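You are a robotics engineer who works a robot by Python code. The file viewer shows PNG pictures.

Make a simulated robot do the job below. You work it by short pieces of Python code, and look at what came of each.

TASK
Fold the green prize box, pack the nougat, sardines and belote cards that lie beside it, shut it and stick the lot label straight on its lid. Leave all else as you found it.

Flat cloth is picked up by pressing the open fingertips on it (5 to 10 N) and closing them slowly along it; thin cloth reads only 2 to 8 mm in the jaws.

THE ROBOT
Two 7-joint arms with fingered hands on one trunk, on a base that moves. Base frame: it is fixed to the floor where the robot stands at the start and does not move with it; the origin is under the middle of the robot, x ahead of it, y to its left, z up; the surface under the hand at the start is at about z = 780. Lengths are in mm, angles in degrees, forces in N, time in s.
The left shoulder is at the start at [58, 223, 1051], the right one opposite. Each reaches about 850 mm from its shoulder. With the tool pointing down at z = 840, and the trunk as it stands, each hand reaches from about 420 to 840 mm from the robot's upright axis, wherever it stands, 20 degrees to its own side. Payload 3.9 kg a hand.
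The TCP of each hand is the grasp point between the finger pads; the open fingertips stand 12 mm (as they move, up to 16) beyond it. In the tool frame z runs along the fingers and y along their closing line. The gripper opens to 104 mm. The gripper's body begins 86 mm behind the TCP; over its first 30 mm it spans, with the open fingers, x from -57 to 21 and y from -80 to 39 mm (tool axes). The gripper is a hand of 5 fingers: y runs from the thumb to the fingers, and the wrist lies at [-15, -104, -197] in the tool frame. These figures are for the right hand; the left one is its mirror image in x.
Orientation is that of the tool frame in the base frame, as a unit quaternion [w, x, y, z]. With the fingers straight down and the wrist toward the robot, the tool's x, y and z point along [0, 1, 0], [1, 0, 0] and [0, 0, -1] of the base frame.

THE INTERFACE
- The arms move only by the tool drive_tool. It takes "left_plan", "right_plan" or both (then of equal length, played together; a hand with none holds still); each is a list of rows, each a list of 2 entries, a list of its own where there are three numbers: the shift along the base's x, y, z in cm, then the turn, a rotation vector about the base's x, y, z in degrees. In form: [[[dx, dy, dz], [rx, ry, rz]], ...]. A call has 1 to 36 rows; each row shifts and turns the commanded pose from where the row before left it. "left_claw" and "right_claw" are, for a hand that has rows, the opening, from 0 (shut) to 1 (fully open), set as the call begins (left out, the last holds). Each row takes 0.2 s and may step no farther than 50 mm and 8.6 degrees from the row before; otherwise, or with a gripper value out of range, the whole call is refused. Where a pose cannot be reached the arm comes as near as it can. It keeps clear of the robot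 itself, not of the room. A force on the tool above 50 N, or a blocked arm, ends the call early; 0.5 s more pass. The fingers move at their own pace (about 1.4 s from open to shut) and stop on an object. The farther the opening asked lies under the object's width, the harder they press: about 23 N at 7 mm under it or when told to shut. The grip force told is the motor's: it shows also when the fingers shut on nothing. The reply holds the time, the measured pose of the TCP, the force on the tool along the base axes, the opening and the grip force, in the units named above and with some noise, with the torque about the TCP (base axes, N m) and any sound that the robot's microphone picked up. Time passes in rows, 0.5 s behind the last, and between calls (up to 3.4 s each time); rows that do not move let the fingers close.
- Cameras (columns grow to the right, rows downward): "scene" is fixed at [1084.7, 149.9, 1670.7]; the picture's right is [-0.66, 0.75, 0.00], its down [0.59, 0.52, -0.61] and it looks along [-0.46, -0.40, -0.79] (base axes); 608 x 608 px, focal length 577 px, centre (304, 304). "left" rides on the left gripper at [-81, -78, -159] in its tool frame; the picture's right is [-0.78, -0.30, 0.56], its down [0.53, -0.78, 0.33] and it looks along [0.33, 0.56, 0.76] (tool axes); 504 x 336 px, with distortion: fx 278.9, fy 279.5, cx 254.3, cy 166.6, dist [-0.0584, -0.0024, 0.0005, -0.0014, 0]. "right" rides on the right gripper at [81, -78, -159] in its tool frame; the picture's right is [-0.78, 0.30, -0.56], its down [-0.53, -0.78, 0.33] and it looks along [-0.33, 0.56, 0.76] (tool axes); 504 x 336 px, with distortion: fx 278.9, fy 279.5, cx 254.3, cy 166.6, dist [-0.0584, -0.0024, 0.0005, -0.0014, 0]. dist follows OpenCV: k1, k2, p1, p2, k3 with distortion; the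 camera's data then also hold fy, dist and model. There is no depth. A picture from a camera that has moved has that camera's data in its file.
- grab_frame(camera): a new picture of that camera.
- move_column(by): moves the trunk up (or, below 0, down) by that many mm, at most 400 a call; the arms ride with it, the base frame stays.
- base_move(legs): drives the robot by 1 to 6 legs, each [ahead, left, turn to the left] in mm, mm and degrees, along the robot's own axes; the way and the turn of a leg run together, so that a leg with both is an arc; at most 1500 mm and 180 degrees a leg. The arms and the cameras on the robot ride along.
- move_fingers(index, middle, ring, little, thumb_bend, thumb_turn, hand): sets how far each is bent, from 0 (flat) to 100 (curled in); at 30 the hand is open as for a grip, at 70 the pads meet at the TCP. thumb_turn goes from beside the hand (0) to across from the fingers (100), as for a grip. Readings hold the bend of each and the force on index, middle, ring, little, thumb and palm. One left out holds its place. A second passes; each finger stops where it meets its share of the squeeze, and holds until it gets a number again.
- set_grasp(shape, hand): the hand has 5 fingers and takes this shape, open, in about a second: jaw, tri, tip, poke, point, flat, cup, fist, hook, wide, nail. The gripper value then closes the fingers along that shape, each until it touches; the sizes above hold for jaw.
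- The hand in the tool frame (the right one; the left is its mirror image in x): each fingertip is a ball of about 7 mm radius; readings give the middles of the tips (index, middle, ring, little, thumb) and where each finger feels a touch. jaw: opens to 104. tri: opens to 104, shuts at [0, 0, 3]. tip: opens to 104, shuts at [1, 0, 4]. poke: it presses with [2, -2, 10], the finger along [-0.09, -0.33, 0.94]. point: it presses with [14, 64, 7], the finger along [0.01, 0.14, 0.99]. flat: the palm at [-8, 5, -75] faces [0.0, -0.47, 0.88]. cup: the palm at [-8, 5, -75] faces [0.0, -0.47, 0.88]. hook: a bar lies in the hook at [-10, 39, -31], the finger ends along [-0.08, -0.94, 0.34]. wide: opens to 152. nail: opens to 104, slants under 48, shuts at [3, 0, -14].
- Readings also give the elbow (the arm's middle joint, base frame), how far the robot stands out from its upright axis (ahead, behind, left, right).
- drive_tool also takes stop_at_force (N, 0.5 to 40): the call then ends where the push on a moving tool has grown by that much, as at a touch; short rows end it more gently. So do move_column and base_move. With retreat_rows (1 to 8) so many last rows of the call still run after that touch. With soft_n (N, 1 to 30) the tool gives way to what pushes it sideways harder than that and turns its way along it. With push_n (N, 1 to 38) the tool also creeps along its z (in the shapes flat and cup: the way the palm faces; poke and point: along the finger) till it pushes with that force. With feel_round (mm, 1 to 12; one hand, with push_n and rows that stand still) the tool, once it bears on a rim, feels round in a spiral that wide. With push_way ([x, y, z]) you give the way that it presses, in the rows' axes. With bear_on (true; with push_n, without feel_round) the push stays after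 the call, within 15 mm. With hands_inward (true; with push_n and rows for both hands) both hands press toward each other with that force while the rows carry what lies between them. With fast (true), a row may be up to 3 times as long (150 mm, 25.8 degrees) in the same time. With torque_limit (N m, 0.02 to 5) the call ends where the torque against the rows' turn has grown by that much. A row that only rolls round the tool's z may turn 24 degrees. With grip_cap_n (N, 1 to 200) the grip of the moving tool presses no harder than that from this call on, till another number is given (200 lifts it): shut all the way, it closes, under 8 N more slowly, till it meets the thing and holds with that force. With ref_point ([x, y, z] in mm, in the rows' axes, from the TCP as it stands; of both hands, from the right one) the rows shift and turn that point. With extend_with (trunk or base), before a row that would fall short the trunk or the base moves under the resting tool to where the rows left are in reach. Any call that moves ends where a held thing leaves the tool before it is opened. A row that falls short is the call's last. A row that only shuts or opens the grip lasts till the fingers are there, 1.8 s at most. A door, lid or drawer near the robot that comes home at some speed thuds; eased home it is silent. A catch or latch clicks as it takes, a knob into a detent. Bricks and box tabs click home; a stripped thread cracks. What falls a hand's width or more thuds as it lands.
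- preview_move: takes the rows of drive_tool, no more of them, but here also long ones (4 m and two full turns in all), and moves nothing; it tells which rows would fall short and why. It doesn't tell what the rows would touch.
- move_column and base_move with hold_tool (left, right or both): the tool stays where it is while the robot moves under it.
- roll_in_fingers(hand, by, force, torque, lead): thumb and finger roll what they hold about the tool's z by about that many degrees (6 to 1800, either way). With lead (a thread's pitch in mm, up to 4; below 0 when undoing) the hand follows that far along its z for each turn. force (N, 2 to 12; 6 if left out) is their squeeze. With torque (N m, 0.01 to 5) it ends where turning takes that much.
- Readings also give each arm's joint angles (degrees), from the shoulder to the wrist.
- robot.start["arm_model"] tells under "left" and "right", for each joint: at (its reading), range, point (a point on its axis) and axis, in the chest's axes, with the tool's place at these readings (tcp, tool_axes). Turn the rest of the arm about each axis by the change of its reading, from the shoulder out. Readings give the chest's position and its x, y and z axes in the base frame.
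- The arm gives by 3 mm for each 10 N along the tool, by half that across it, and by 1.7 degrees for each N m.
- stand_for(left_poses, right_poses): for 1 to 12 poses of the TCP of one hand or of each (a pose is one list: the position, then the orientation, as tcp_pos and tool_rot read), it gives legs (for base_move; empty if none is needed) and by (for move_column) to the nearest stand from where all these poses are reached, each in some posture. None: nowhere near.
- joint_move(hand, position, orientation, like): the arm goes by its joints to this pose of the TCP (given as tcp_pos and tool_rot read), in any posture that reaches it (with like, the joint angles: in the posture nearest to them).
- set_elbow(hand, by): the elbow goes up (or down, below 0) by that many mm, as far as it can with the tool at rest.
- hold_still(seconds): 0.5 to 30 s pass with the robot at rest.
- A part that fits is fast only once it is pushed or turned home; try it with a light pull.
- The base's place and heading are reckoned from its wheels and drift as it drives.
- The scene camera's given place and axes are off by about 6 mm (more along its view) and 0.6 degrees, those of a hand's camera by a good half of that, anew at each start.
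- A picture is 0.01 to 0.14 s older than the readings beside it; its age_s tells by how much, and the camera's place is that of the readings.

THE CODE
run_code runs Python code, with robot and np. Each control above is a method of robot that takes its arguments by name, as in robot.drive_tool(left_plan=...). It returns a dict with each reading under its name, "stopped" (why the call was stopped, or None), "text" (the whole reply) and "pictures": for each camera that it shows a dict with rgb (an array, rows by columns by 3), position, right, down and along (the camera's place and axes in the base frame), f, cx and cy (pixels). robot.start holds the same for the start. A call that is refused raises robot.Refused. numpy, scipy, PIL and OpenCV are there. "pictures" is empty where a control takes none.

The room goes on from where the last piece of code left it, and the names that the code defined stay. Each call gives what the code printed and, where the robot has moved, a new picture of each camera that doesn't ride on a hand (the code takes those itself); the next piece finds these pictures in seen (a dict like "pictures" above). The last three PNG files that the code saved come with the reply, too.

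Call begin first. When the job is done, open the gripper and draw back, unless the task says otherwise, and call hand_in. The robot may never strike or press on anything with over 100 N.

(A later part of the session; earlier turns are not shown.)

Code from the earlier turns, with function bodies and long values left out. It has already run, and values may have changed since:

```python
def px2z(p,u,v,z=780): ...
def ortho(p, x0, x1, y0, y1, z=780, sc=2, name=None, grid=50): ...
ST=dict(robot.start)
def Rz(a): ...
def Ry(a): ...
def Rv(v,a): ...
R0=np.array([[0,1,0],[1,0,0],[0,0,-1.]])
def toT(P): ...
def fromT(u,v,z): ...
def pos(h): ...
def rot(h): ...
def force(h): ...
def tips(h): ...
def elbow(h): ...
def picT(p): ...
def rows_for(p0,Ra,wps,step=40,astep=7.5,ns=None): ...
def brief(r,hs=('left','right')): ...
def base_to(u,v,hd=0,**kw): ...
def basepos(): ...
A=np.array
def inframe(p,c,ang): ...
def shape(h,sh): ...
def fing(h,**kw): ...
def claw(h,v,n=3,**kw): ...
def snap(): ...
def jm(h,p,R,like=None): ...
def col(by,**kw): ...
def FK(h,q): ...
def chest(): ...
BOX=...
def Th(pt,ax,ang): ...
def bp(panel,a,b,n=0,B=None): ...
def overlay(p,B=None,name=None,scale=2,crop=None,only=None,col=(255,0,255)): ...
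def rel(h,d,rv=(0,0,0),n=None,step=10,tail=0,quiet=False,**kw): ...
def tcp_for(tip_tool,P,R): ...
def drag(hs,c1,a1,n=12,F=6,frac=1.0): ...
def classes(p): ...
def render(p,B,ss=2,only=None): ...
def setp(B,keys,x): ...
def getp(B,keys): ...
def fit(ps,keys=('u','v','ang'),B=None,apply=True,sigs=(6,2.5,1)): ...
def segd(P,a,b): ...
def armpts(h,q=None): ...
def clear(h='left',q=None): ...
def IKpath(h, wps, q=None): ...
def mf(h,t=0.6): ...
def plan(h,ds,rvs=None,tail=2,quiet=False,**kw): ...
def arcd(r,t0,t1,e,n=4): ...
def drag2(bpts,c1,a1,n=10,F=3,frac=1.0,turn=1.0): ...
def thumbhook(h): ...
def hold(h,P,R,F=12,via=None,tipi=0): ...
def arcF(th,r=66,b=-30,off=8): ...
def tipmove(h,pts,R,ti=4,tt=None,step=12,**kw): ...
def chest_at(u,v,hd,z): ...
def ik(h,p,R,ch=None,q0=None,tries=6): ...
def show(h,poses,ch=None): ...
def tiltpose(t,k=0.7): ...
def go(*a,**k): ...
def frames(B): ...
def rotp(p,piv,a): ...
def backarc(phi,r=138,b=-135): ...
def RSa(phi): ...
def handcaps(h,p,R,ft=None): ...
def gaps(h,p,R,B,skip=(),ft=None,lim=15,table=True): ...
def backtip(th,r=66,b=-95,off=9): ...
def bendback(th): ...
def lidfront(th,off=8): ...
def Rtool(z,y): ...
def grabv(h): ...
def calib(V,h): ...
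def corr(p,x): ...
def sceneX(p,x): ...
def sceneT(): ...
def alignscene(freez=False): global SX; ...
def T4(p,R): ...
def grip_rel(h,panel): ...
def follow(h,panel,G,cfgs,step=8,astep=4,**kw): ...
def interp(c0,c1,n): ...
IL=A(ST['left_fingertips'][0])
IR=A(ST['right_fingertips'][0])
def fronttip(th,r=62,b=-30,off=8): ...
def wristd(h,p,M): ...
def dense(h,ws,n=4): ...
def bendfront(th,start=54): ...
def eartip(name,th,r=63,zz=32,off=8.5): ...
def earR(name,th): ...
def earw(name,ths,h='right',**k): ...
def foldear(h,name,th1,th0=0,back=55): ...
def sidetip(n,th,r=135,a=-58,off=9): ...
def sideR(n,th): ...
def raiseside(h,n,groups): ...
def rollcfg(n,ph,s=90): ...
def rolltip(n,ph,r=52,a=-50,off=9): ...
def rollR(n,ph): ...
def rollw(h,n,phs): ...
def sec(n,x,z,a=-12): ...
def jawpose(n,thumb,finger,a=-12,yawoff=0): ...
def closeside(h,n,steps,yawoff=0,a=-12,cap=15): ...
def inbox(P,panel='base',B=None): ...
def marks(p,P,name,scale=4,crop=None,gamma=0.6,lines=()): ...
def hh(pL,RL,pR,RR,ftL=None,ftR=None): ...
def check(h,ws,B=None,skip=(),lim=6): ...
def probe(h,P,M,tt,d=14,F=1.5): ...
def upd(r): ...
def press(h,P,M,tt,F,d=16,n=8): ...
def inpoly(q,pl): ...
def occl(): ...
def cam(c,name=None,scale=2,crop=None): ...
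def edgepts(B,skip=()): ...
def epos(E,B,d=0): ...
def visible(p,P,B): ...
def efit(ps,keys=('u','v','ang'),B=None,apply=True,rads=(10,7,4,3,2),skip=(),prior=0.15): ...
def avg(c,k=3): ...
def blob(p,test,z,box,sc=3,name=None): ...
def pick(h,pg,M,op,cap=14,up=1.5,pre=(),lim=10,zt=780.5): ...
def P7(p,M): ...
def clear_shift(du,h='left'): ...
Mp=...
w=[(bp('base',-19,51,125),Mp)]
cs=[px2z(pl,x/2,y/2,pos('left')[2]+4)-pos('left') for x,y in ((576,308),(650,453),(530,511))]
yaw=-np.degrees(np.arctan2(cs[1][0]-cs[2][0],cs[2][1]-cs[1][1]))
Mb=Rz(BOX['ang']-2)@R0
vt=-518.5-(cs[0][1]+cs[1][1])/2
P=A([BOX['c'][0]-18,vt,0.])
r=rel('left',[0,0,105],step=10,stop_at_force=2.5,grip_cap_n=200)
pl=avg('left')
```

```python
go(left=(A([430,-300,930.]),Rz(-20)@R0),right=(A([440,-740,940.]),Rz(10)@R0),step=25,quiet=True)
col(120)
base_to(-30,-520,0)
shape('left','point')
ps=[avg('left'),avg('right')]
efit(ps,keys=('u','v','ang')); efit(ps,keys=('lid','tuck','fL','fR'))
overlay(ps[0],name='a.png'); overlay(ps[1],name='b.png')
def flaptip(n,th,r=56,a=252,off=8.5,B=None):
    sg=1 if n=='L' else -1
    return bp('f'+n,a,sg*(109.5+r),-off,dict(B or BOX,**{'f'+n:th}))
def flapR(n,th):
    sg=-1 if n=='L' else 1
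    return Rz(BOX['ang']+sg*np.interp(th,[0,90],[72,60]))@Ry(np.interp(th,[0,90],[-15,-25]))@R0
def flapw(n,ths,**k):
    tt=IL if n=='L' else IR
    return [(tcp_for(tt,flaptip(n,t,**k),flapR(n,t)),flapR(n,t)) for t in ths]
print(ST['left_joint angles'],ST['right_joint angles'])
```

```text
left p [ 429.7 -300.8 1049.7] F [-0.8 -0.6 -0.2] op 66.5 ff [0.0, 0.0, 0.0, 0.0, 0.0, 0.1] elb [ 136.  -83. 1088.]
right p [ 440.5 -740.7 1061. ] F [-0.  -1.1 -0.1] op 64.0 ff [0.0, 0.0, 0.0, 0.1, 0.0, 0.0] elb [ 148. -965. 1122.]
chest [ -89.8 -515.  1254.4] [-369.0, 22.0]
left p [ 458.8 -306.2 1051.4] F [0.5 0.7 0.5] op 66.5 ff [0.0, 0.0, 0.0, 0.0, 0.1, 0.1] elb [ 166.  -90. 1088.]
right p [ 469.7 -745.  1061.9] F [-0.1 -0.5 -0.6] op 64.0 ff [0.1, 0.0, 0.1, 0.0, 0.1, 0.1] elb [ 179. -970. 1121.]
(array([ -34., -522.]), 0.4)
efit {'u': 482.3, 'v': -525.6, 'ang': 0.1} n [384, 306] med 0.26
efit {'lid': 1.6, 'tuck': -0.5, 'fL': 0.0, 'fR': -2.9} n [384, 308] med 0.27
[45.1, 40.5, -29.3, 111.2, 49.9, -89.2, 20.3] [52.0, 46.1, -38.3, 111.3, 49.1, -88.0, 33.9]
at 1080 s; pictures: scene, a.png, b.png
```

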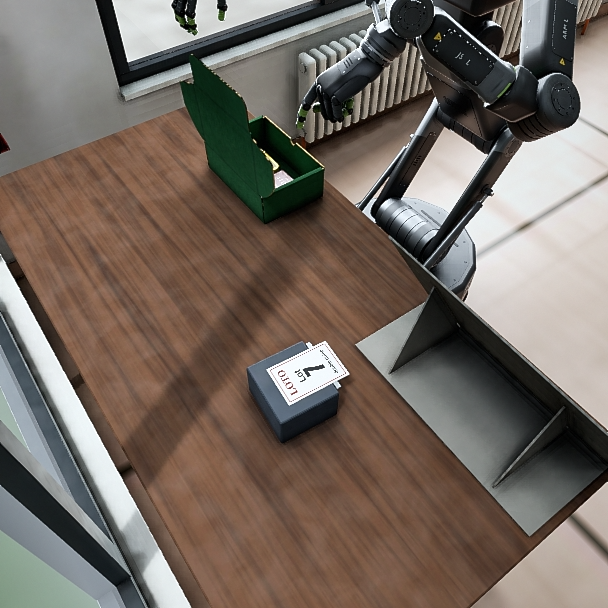

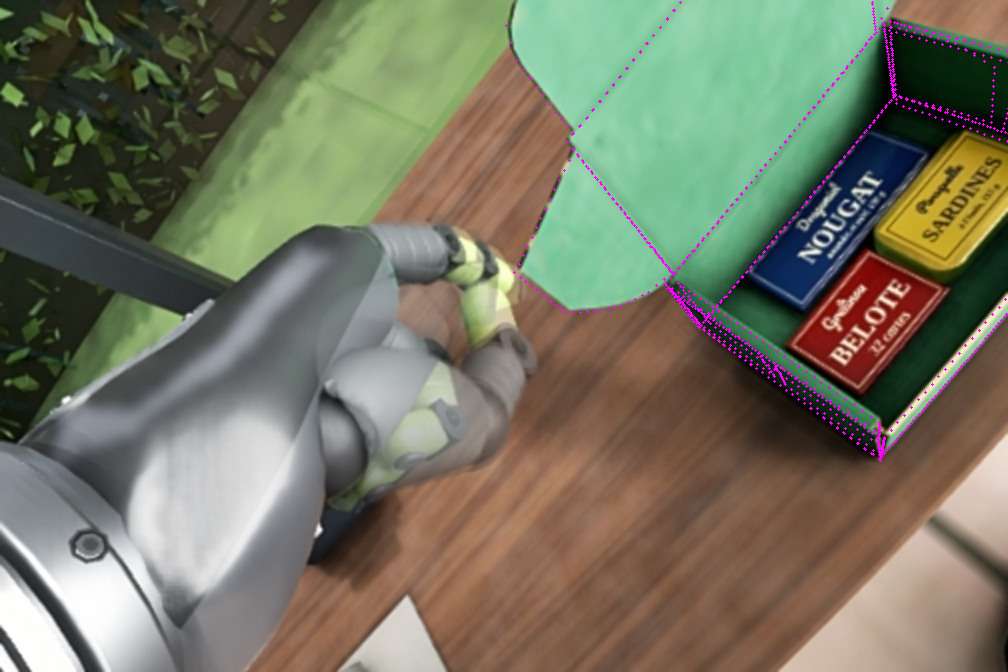

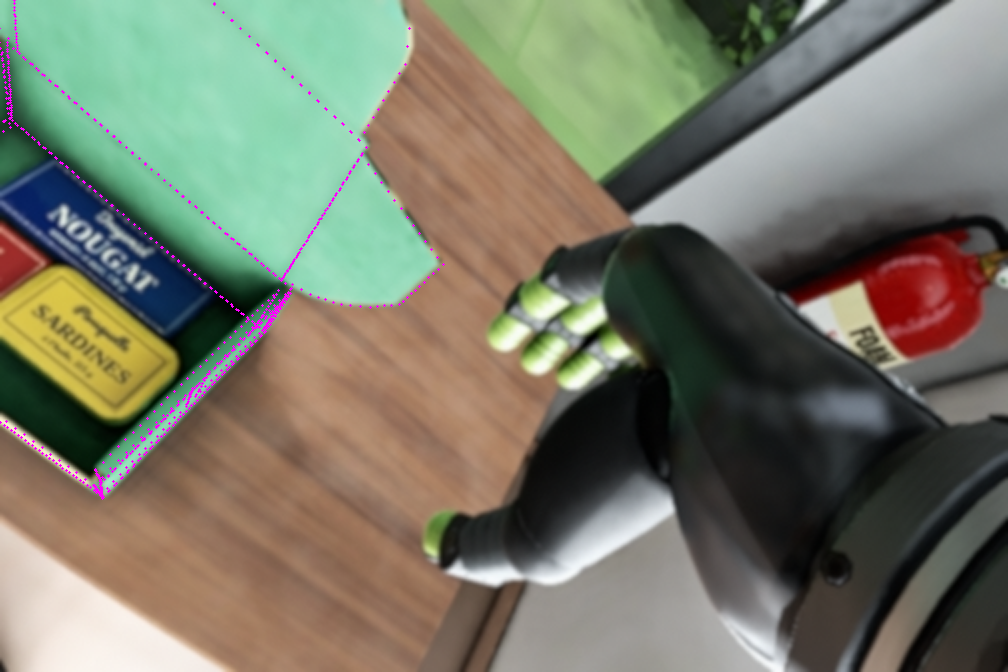

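```python
def tuckpinch(h,b,a=332):
    F=frames(BOX)['tuck']; M=Rtool(-F[:3,0],-F[:3,2]); P=bp('tuck',a,b,0)
    up=F[:3,0]
    w=[(A([pos(h)[0],pos(h)[1],1125.]),rot(h)),(P+up*85,M),(P,M)]
    claw(h,0.45,n=3)
    if not check(h,dense(h,w),lim=6): return False
    go(**{h:w[:2]},step=25,quiet=True,tail=1); cam(h,'a.png')
    go(**{h:w[2:]},step=12,quiet=True,tail=1)
    r=claw(h,0,n=8,grip_cap_n=20); brief(r,[h]); print(ST[h+'_joint angles'])
    return True
tuckpinch('right',15)
ps=[avg('left')]; efit(ps,keys=('u','v','ang','lid'),apply=False); overlay(ps[0],name='b.png')
```

```text
right every row is in reach
right p [ 571.5 -509.3 1033.9] F [ 0.2 -0.6 -0.6] op 0.0 ff [8.2, 4.9, 4.2, 2.9, 20.1, 0.0] elb [ 289. -753. 1145.]
  >> right_touch: [[5.9, 0.7, 3.0], [-10.8, 1.8, 3.8], [-27.5, 1.7, 0.8], [-42.2, -0.3, -11.7], [-0.4, -1.5, 3.7]]
[69.0, 4.4, -56.5, 69.8, 30.4, -87.4, 49.0]
efit {'u': 485.1, 'v': -522.5, 'ang': -1.2, 'lid': 2.5} n [381] med 0.28
at 1092 s; pictures: scene, a.png, b.png
```

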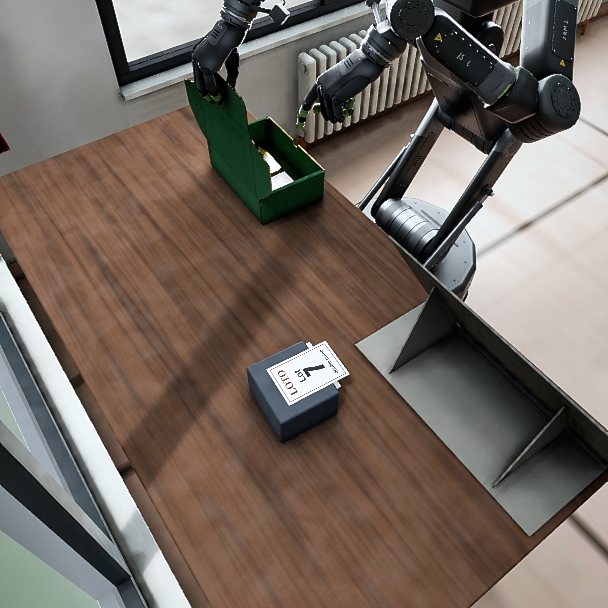

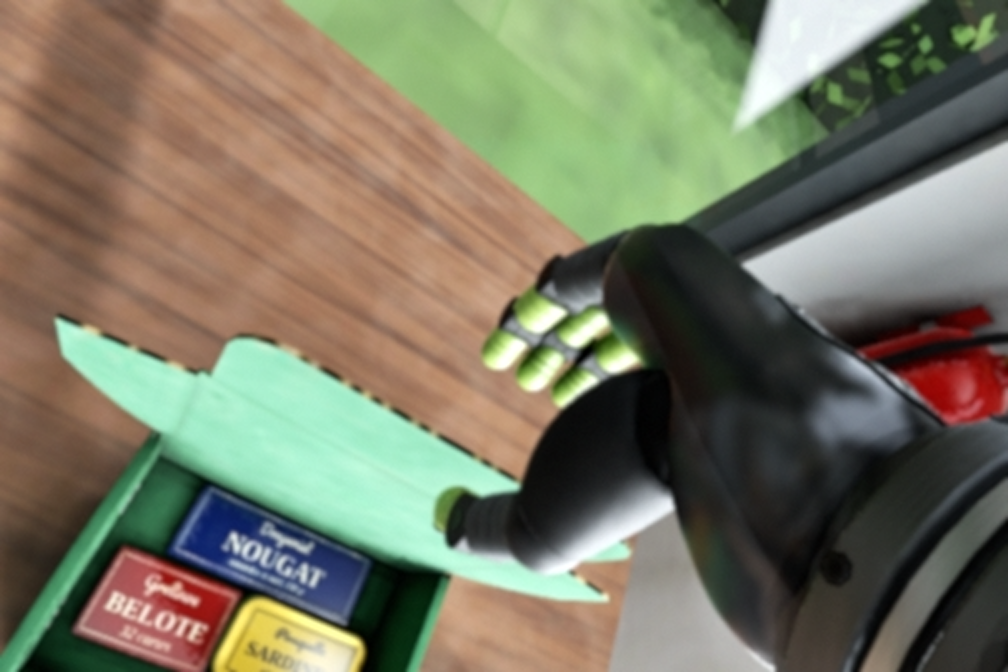

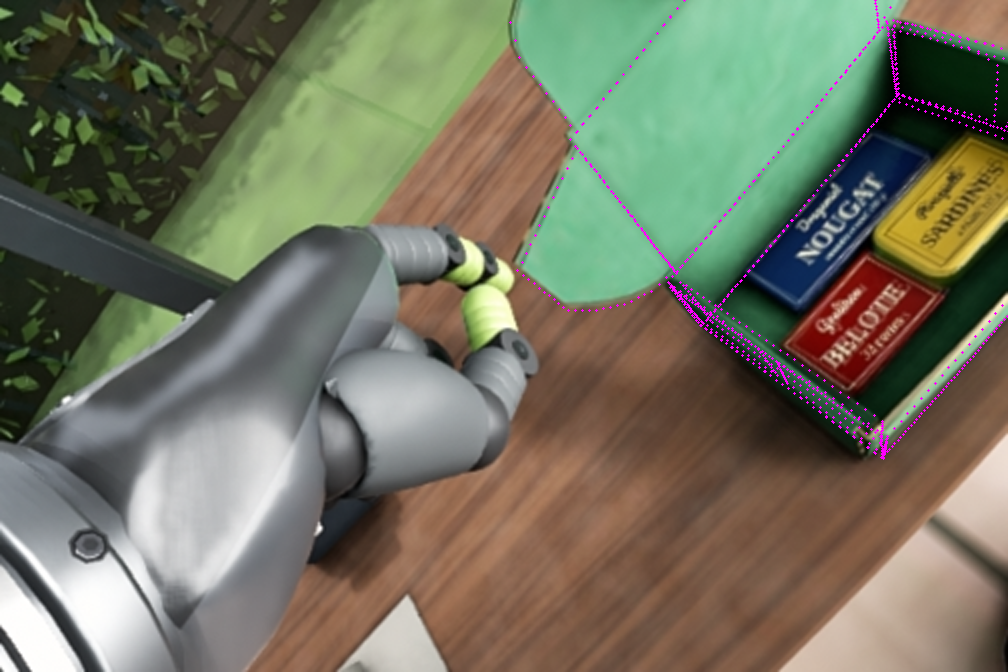

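```python
for i in range(3):
    upd(robot.hold_still(seconds=1.5)); p=cam('left'); efit([p],keys=('u','v','ang','lid')); print(ST['right_finger forces'])
overlay(p,name='b.png')
```

```text
efit {'u': 484.5, 'v': -522.0, 'ang': -1.7, 'lid': 2.4} n [382] med 0.33
[9.7, 4.5, 3.2, 1.7, 19.5, 0.0]
efit {'u': 486.3, 'v': -522.4, 'ang': -1.2, 'lid': 2.8} n [381] med 0.3
[9.7, 4.5, 3.2, 1.7, 19.3, 0.0]
efit {'u': 486.3, 'v': -522.3, 'ang': -1.2, 'lid': 2.9} n [382] med 0.3
[8.5, 4.5, 3.8, 1.8, 19.0, 0.0]
at 1097 s; pictures: scene, b.png
```

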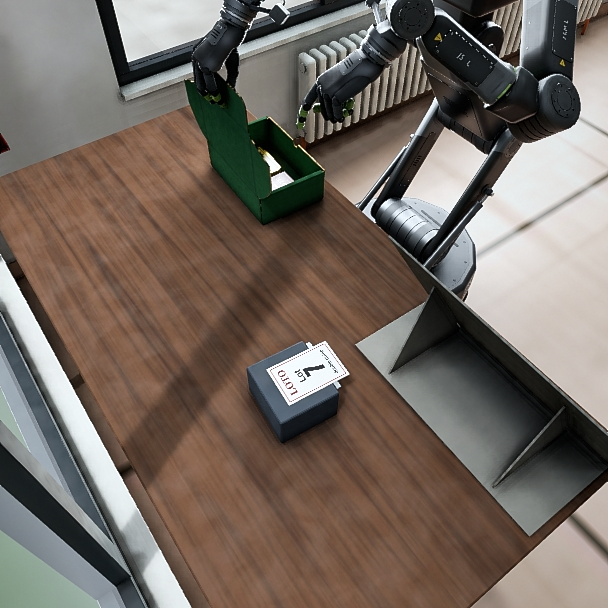

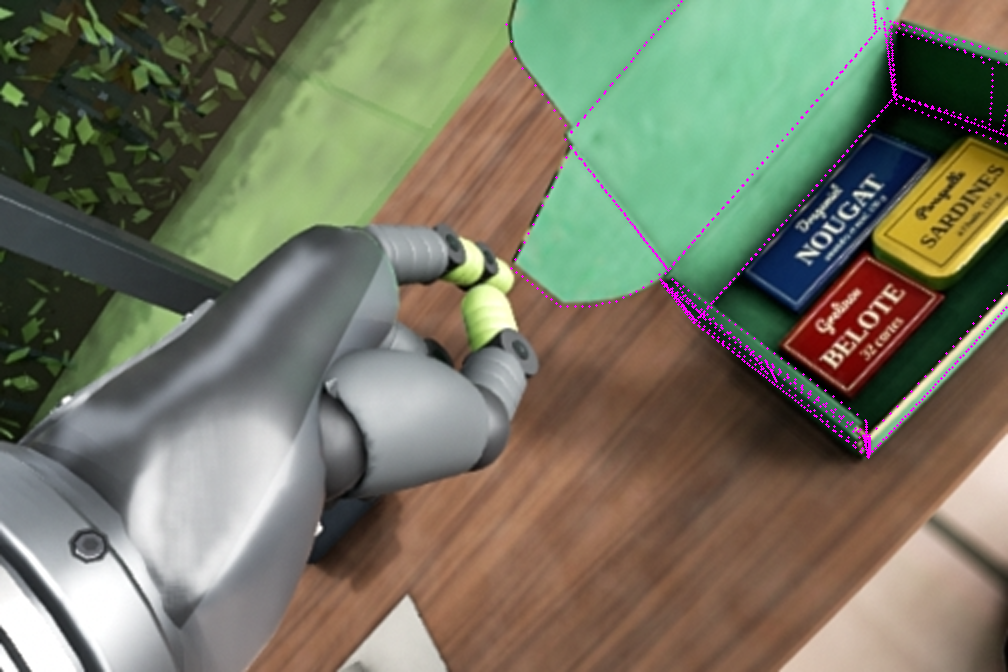

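```python
n='L'; h='left'
Rf=flapR(n,0); t0=flaptip(n,0,off=18)
w=[(tcp_for(IL,t0+A([-40,20,100]),Rf),Rf),(tcp_for(IL,t0+A([3,8,75]),Rf),Rf),(tcp_for(IL,t0,Rf),Rf)]
ths=[0,12,24,36,48,60,72,82,92]
W=flapw(n,ths)
ok=check(h,dense(h,w),lim=5)
ok2=check(h,w+W,B=[BOX]*3+[dict(BOX,fL=t) for t in ths],skip=('fL',),lim=8)
print([gaps(h,*x,dict(BOX,fL=t),lim=6) for x,t in zip(W,ths)])
print([wristd(h,*x) for x in w+W],[hh(*x,pos('right'),rot('right'))[0] for x in w+W])
IKpath(h,w+W[::4]);
```

```text
left every row is in reach
left every row is in reach
[[('fL', 'f0b', -3)], [('fL', 'f0b', -1)], [('fL', 'f0b', 0)], [('fL', 'f0b', 0)], [('fL', 'f0b', 0)], [('fL', 'f0b', 0)], [('fL', 'f0b', 0)], [('fL', 'f0b', 0)], [('fL', 'f0b', 0)]]
[568, 608, 618, 609, 593, 577, 561, 546, 531, 518, 508, 501] [134, 137, 148, 148, 148, 148, 146, 143, 138, 132, 126, 120]
left q [ 58.  32. -26.  59.  89. -87. -64.] err 0 elbow [ 227. -126. 1119.] board 180
left q [ 66.  24. -29.  38.  87. -85. -75.] err 0 elbow [ 261. -167. 1146.] board 169
left q [ 62.  21. -29.  31.  87. -80. -83.] err 0 elbow [ 259. -183. 1123.] board 129
left q [ 59.  23. -29.  38.  87. -80. -80.] err 0 elbow [ 247. -172. 1110.] board 129
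left q [ 41.  31. -23.  68.  89. -71. -65.] err 0 elbow [ 175. -130. 1048.] board 150
left q [ 30.  31. -21.  82.  86. -61. -56.] err 0 elbow [ 135. -128. 1018.] board 199
at 1097 s; pictures: scene
```

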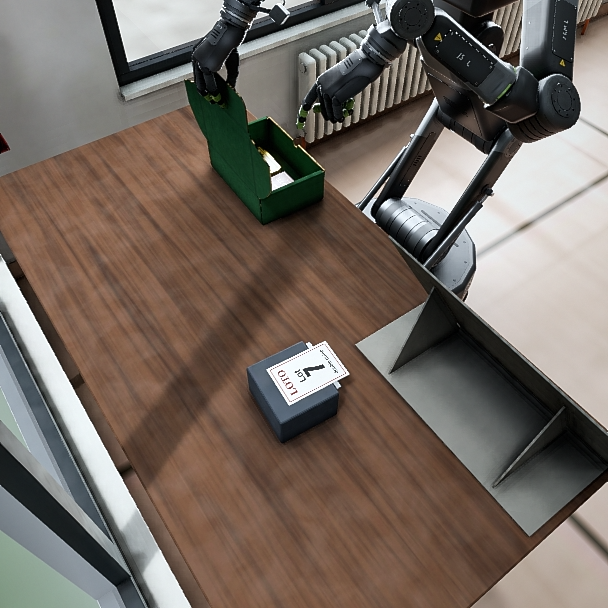

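```python
go(left=w[:2],step=20,quiet=True,tail=1); print(clear())
go(left=w[2:],step=12,quiet=True,tail=1); print(clear(),force('left'))
overlay(cam('left'),name='a.png')
go(left=W[:5],step=8,astep=5,quiet=True,tail=1); print(mf('left'),ST.get('left_touch'),force('right'))
p=cam('left'); B=efit([p,cam('right')],keys=('u','v','ang','lid','fL'),B=dict(BOX,fL=48),apply=False); overlay(p,B,name='b.png')
```

```text
off target left [ 0.6 -3.3  1.1] 0.1
170
126 [-0.8  0.4  1.5]
  off target left [-0.8  0.8  3.3] 0.4
[ 2.1  1.7 -0. ] [[-18.6, 68.3, 3.4], None, None, None, None] [-2.1 -1.   0.1]
efit {'u': 475.7, 'v': -519.7, 'ang': -1.6, 'lid': 0.8, 'fL': 45.1} n [498, 278] med 0.26
at 1105 s; pictures: scene, a.png, b.png
```

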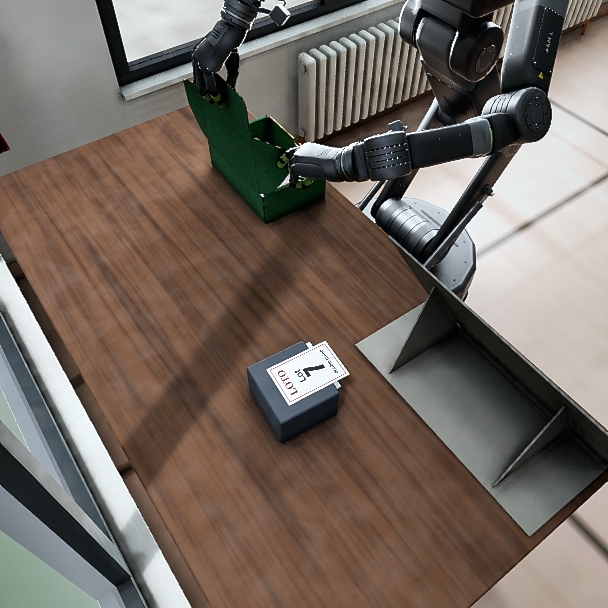

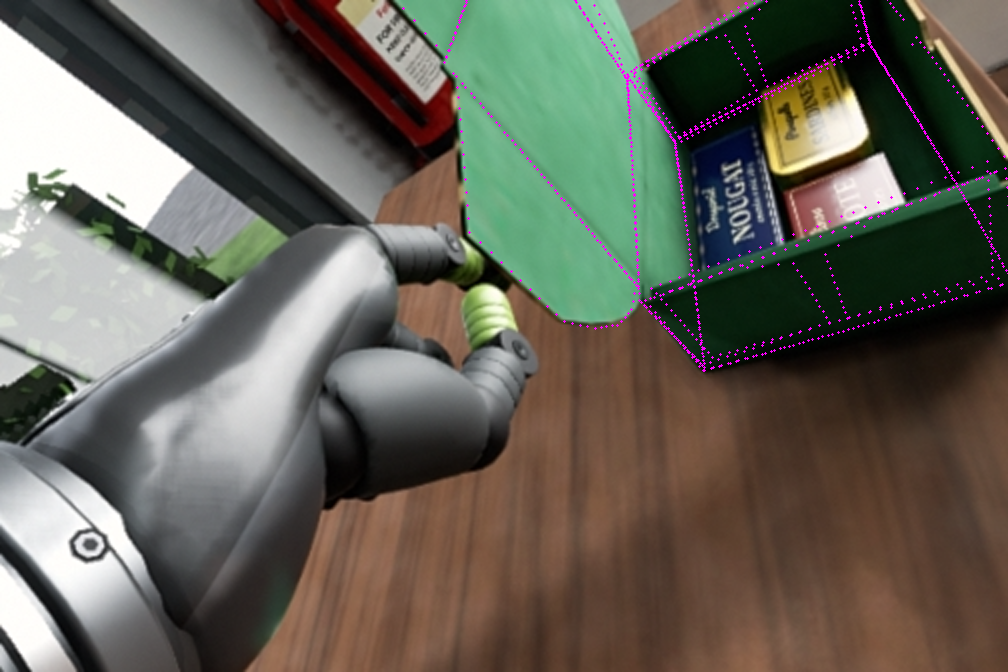

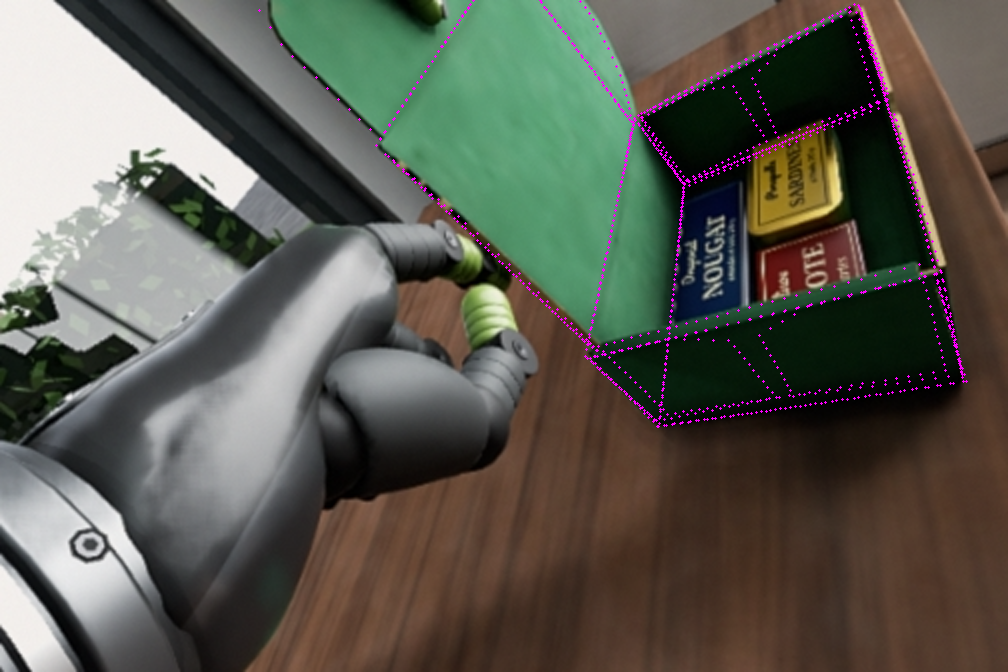

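```python
BOX.update(B)
W=flapw(n,[56,66,75,84,92])
if check(h,W,B=[dict(BOX,fL=t) for t in [56,66,75,84,92]],skip=('fL',),lim=8):
    go(left=W,step=7,astep=5,quiet=True,tail=1); print(mf('left'),ST.get('left_touch'),force('right'))
    p=cam('left'); B=efit([p,cam('right')],keys=('u','v','ang','lid','fL'),B=dict(BOX,fL=90),apply=False); overlay(p,B,name='a.png'); overlay(cam('right'),B,name='b.png')
```

```text
left every row is in reach
[ 0.4  1.6 -0.9] [[-18.8, 69.2, 5.0], None, None, None, None] [-0.7 -2.3  0. ]
efit {'u': 476.4, 'v': -521.8, 'ang': -1.8, 'lid': 0.6, 'fL': 89.9} n [488, 284] med 0.28
at 1108 s; pictures: scene, a.png, b.png
```

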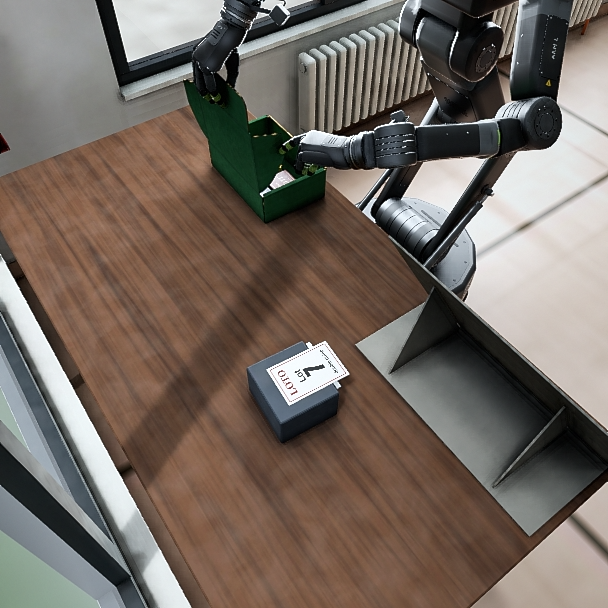

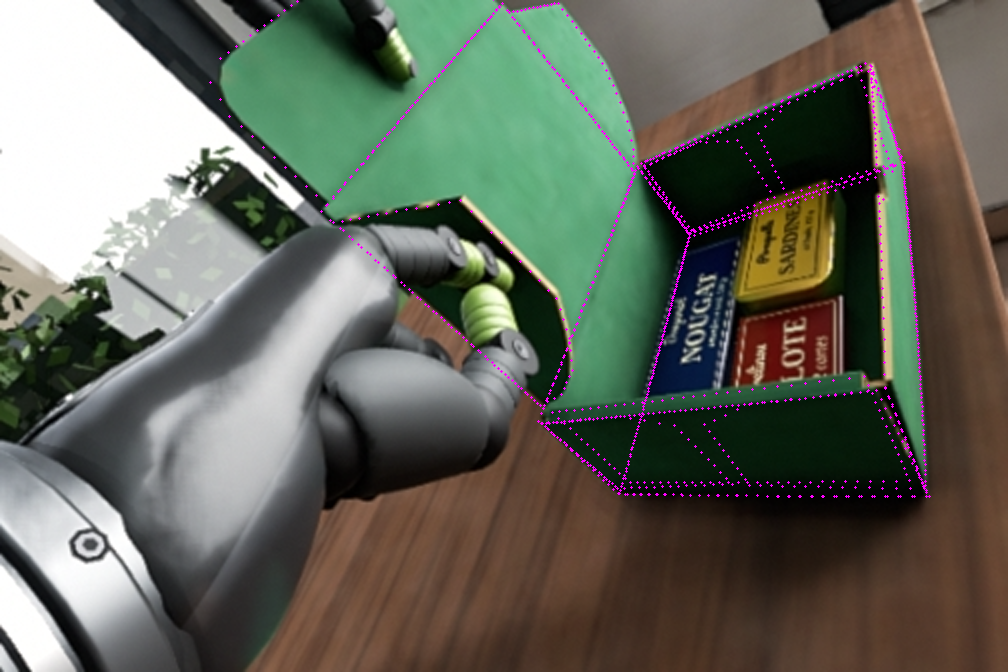

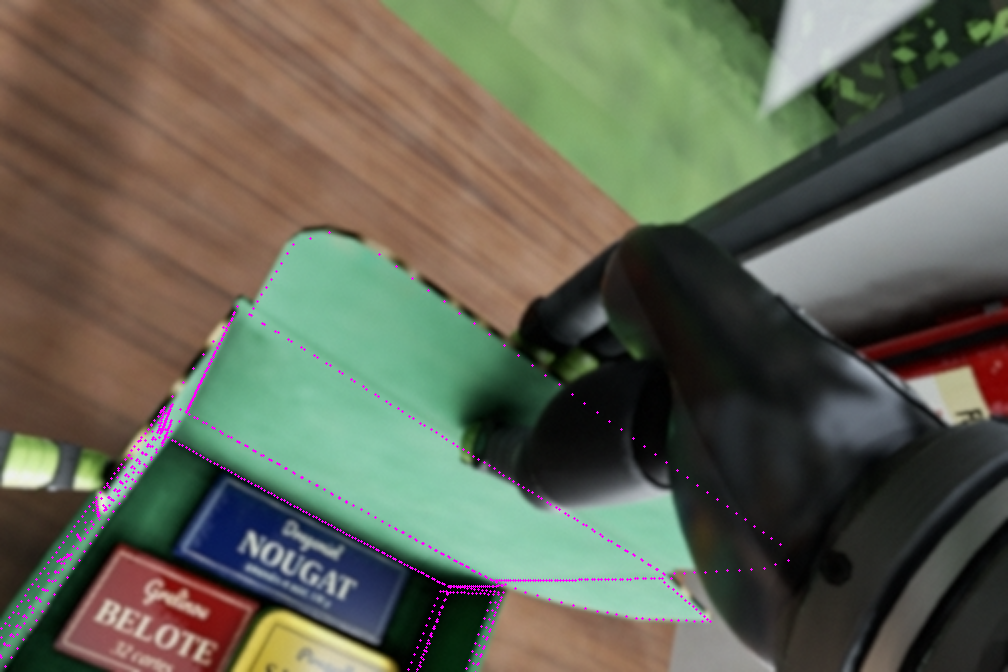

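```python
BOX.update(B)
W=flapw(n,[80,68,56,44])+[(tcp_for(IL,flaptip(n,44,off=20)+A([-20,15,90]),flapR(n,60)),flapR(n,60))]
go(left=W,step=12,astep=5,quiet=True,tail=1); print(clear())
claw('right',0.45,n=5,grip_cap_n=200)
rel('right',[0,0,85],step=15,quiet=True,tail=1)
BOX['fL']=58
ps=[avg('left'),avg('right')]; efit(ps,keys=('u','v','ang','lid','fL','tuck')); overlay(ps[0],name='a.png'); overlay(ps[1],name='b.png')
```

```text
178
efit {'u': 481.1, 'v': -517.5, 'ang': -3.5, 'lid': 2.1, 'fL': 56.9, 'tuck': -1.3} n [581, 369] med 0.27
at 1118 s; pictures: scene, a.png, b.png
```

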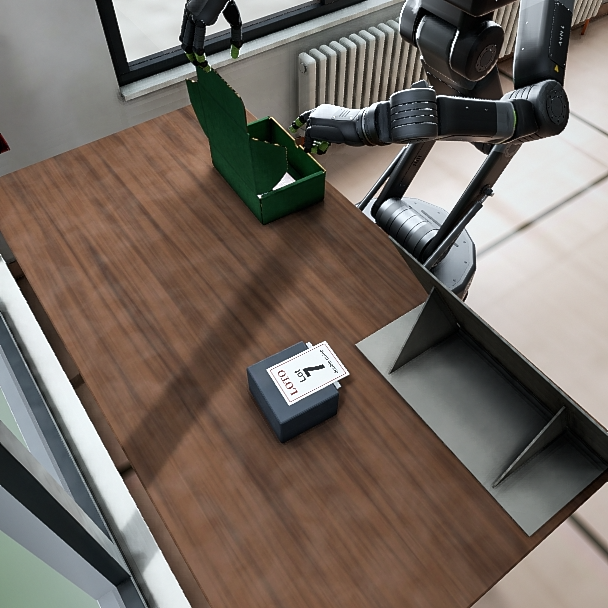

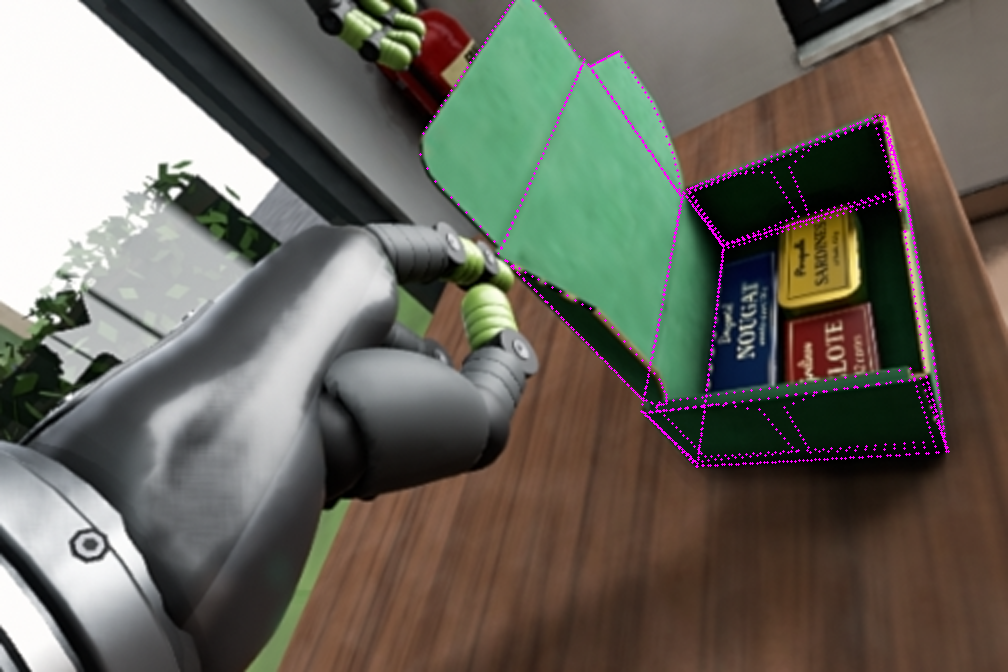

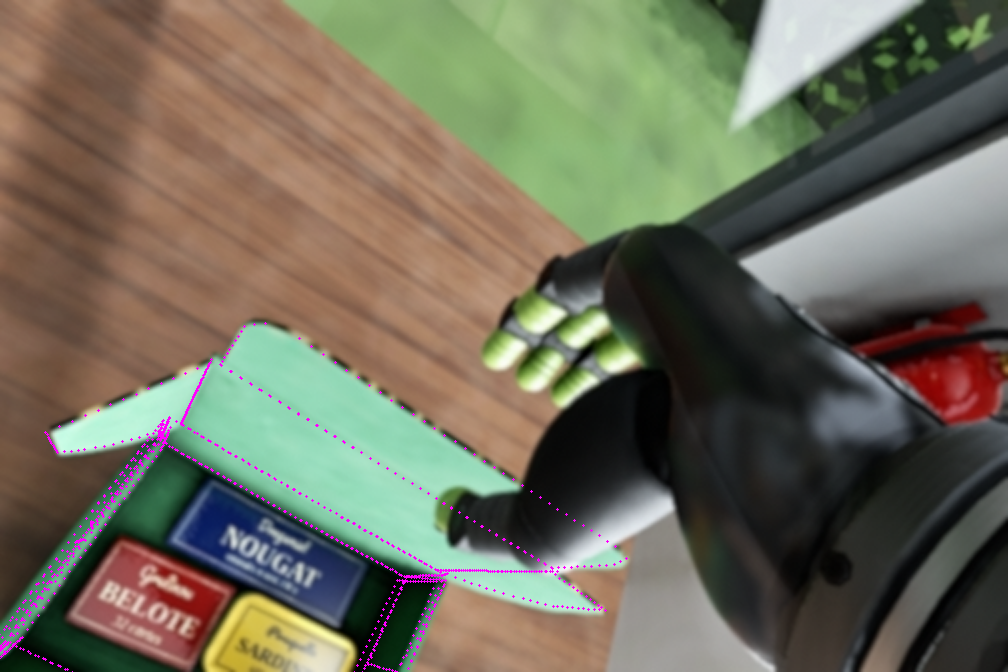

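```python
go(right=[(A([520,-620,1125.]),rot('right')),(A([480,-760,1080.]),Rz(35)@Ry(-8)@R0)],step=30,quiet=True)
shape('right','point')
go(left=[(A([460,-330,1090.]),Rz(-35)@Ry(-10)@R0),(A([490,-400,1125.]),Rz(-10)@R0)],step=30,quiet=True)
shape('left','jaw')
tuckpinch('left',-15)
upd(robot.hold_still(seconds=2.5))
ps=[avg('right'),avg('left')]; efit(ps,keys=('u','v','ang','lid')); overlay(ps[0],name='b.png')
n='R'; h='right'
Rf=flapR(n,0); t0=flaptip(n,0,off=18)
w=[(tcp_for(IR,t0+A([-40,-20,100]),Rf),Rf),(tcp_for(IR,t0+A([3,-8,75]),Rf),Rf),(tcp_for(IR,t0,Rf),Rf)]
W=flapw(n,ths)
ok=check(h,dense(h,w),lim=5)
ok2=check(h,w+W,B=[BOX]*3+[dict(BOX,fR=t) for t in ths],skip=('fR',),lim=8)
print([hh(pos('left'),rot('left'),*x)[0] for x in w+W])
```

```text
left every row is in reach
left p [ 569.  -539.1 1034.8] F [ 0.1 -0.4  0.2] op 0.0 ff [11.4, 2.9, 2.0, 2.9, 19.2, 0.1] elb [ 289. -293. 1153.]
[69.9, 3.5, -58.2, 68.8, 32.9, -85.4, 46.8]
efit {'u': 480.3, 'v': -523.3, 'ang': -1.4, 'lid': 2.5} n [372, 286] med 0.27
  wp 10 [('fR', 'f0b', 5)]
  wp 11 [('fR', 'f0b', 3)]
right every row is in reach
right every row is in reach
[137, 140, 150, 149, 150, 150, 148, 144, 140, 134, 129, 123]
at 1141 s; pictures: scene, a.png, b.png
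```

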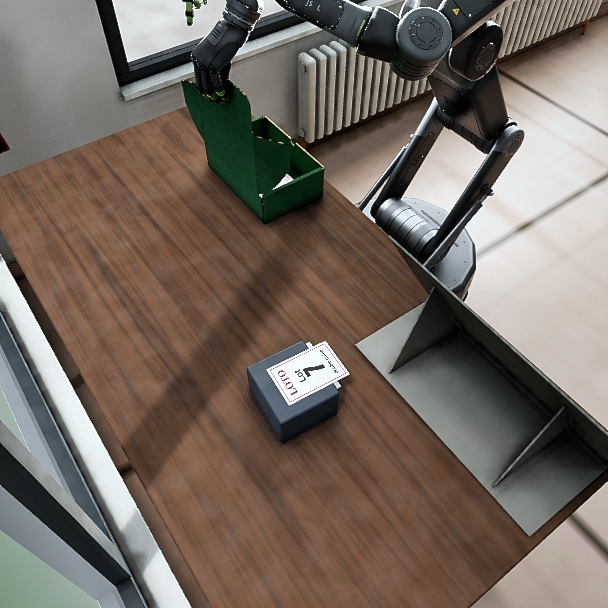

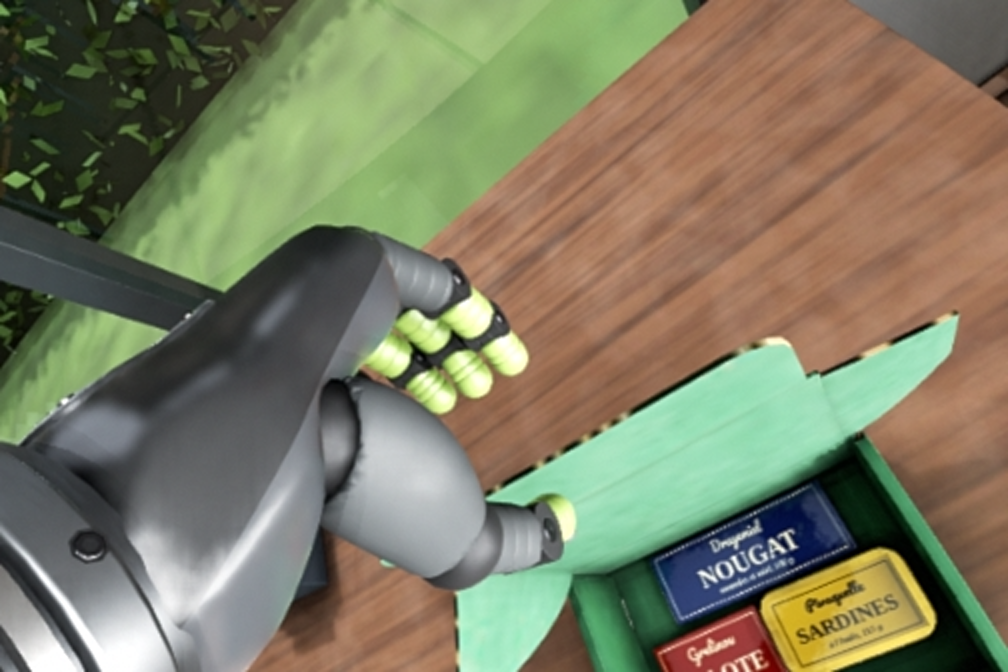

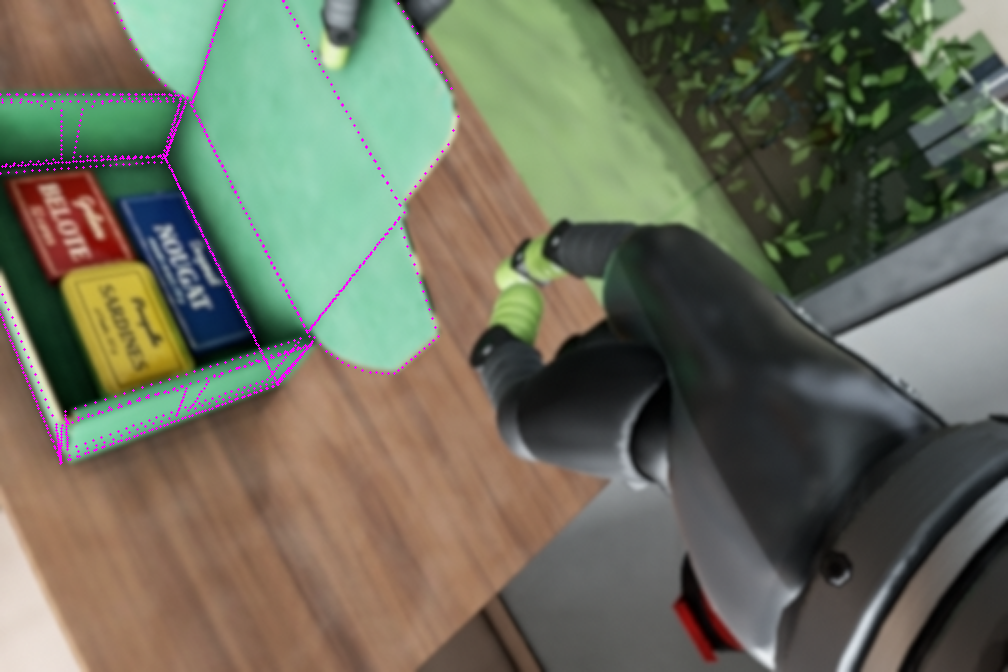

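```python
w[2]=(tcp_for(IR,flaptip(n,BOX['fR'],off=19),Rf),Rf)
go(right=w[:2],step=20,quiet=True,tail=1)
go(right=w[2:],step=12,quiet=True,tail=1); print(force('right'))
go(right=W[:5],step=8,astep=5,quiet=True,tail=1); print(mf('right'),ST.get('right_touch'),force('left'))
p=cam('right'); efit([p,cam('left')],keys=('u','v','ang','lid','fR'),B=dict(BOX,fR=45)); overlay(p,name='a.png')
tt_=[56,66,75,84,92]; W=flapw(n,tt_)
if check(h,W,B=[dict(BOX,fR=t) for t in tt_],skip=('fR',),lim=8):
    go(right=W,step=7,astep=5,quiet=True,tail=1); print(mf('right'),ST.get('right_touch'),force('left'))
    p=cam('right'); efit([p,cam('left')],keys=('u','v','ang','lid','fR'),B=dict(BOX,fR=90)); overlay(p,name='b.png')
```

```text
[-0.2 -0.4  0. ]
  off target right [-1.3 -1.6  3.4] 0.4
[ 2.1 -1.9 -0.6] [[18.0, 65.5, 4.3], None, None, None, None] [-1.7 -1.   0.3]
efit {'u': 474.9, 'v': -519.7, 'ang': -4.2, 'lid': 0.4, 'fR': 36.7} n [474, 317] med 0.26
right every row is in reach
[-0.1 -1.7 -0.5] [[19.6, 68.2, 4.3], None, None, None, None] [0.4 1.2 0.3]
efit {'u': 476.3, 'v': -518.8, 'ang': -4.8, 'lid': 1.5, 'fR': 92.7} n [439, 284] med 0.23
at 1153 s; pictures: scene, a.png, b.png
```

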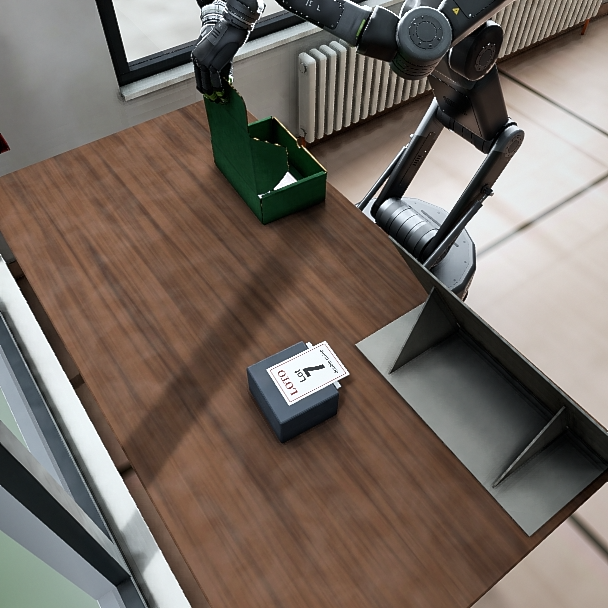

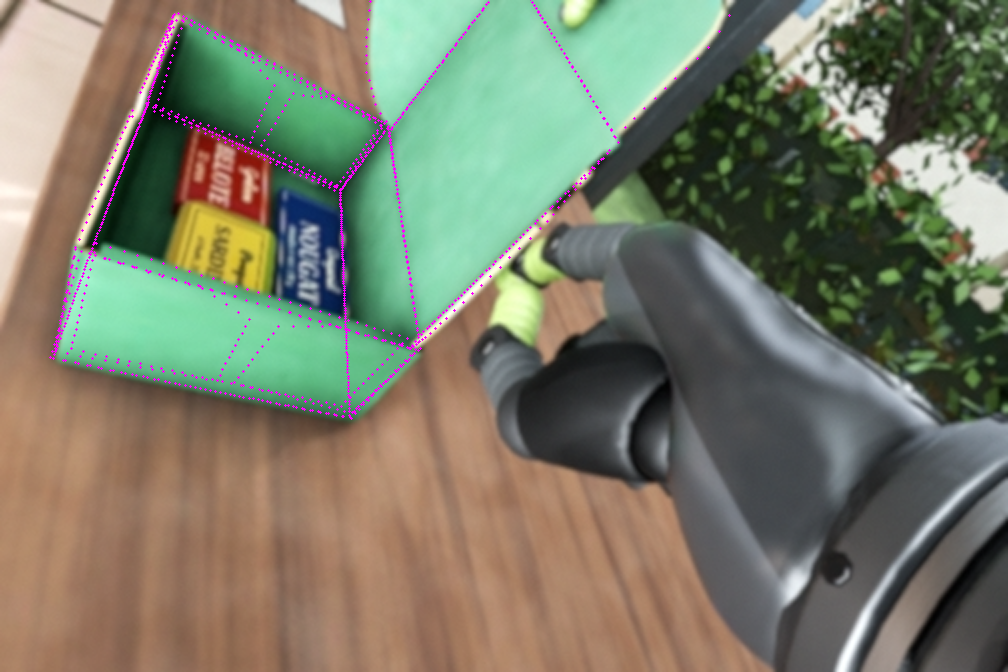

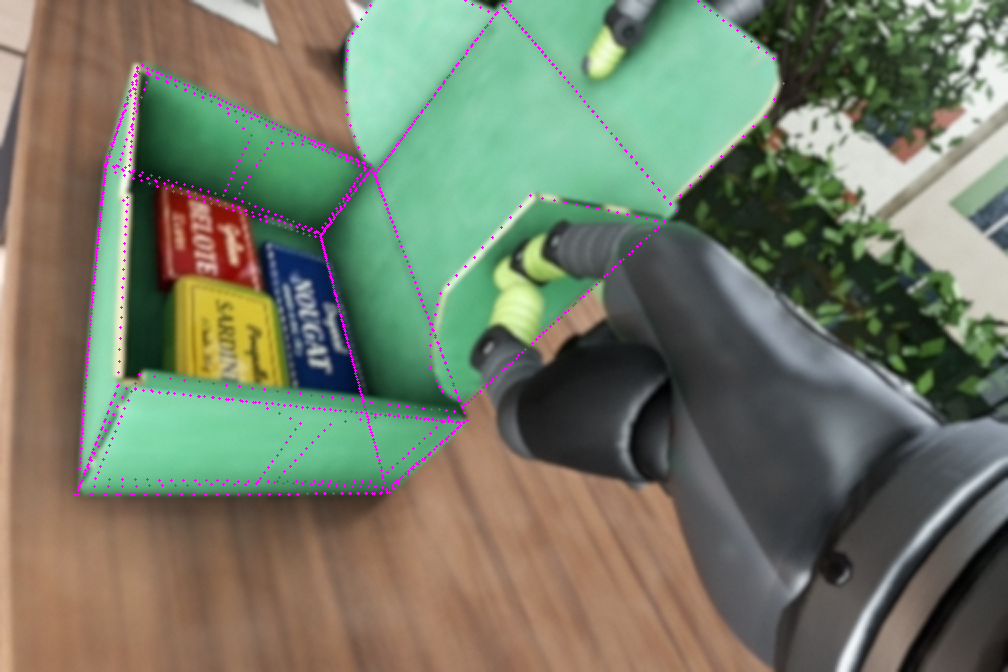

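```python
W=flapw(n,[80,68,56,44])+[(tcp_for(IR,flaptip(n,44,off=20)+A([-20,-15,90]),flapR(n,60)),flapR(n,60))]
go(right=W,step=12,astep=5,quiet=True,tail=1)
claw('left',0.45,n=5,grip_cap_n=200)
rel('left',[0,0,90],step=15,quiet=True,tail=1)
BOX['fR']=59
ps=[avg('left'),avg('right')]; efit(ps,keys=('u','v','ang','lid','fR','fL','tuck')); overlay(ps[0],name='a.png'); overlay(ps[1],name='b.png')
def supw(h,b,s=122,off=8.5,pit=-66,yaw=25):
    sg=1 if h=='right' else -1; M=Rz(BOX['ang']+sg*yaw)@Ry(pit)@R0
    return tcp_for(IR if h=='right' else IL,bp('lid',156+s,b,off),M),M
def tucktip(th,b=0,r=59,off=8.5,B=None): return bp('tuck',310+r,b,-off,dict(B or BOX,tuck=th))
for yaw in (10,25,40):
    p,M=supw('right',-10,yaw=yaw)
    e,q,el=ik('right',p,M,q0=ST['right_joint angles']); print(yaw,round(e),q.round(),el.round(),wristd('right',p,M),gaps('right',p,M,dict(BOX,tuck=98),lim=15))
```

```text
efit {'u': 476.2, 'v': -517.4, 'ang': -5.5, 'lid': 1.0, 'fR': 56.9, 'fL': 64.3, 'tuck': 2.1} n [351, 564] med 0.28
10 0 [ 10.   1. -32.  81.  67.  31. -64.] [  53. -740.  934.] 506 [('lid', 'f0b', 0), ('tuck', 'f0a', 12)]
25 0 [ 17.  16. -42.  81.  66.  25. -44.] [  88. -819.  953.] 504 [('lid', 'f0b', 0), ('tuck', 'f0a', 13)]
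40 0 [ 32.  28. -61.  76.  57.  30. -14.] [ 146. -880. 1005.] 522 [('lid', 'f0b', 0), ('tuck', 'f0a', 14), ('fR', 'palm3', 3)]
at 1163 s; pictures: scene, a.png, b.png
```

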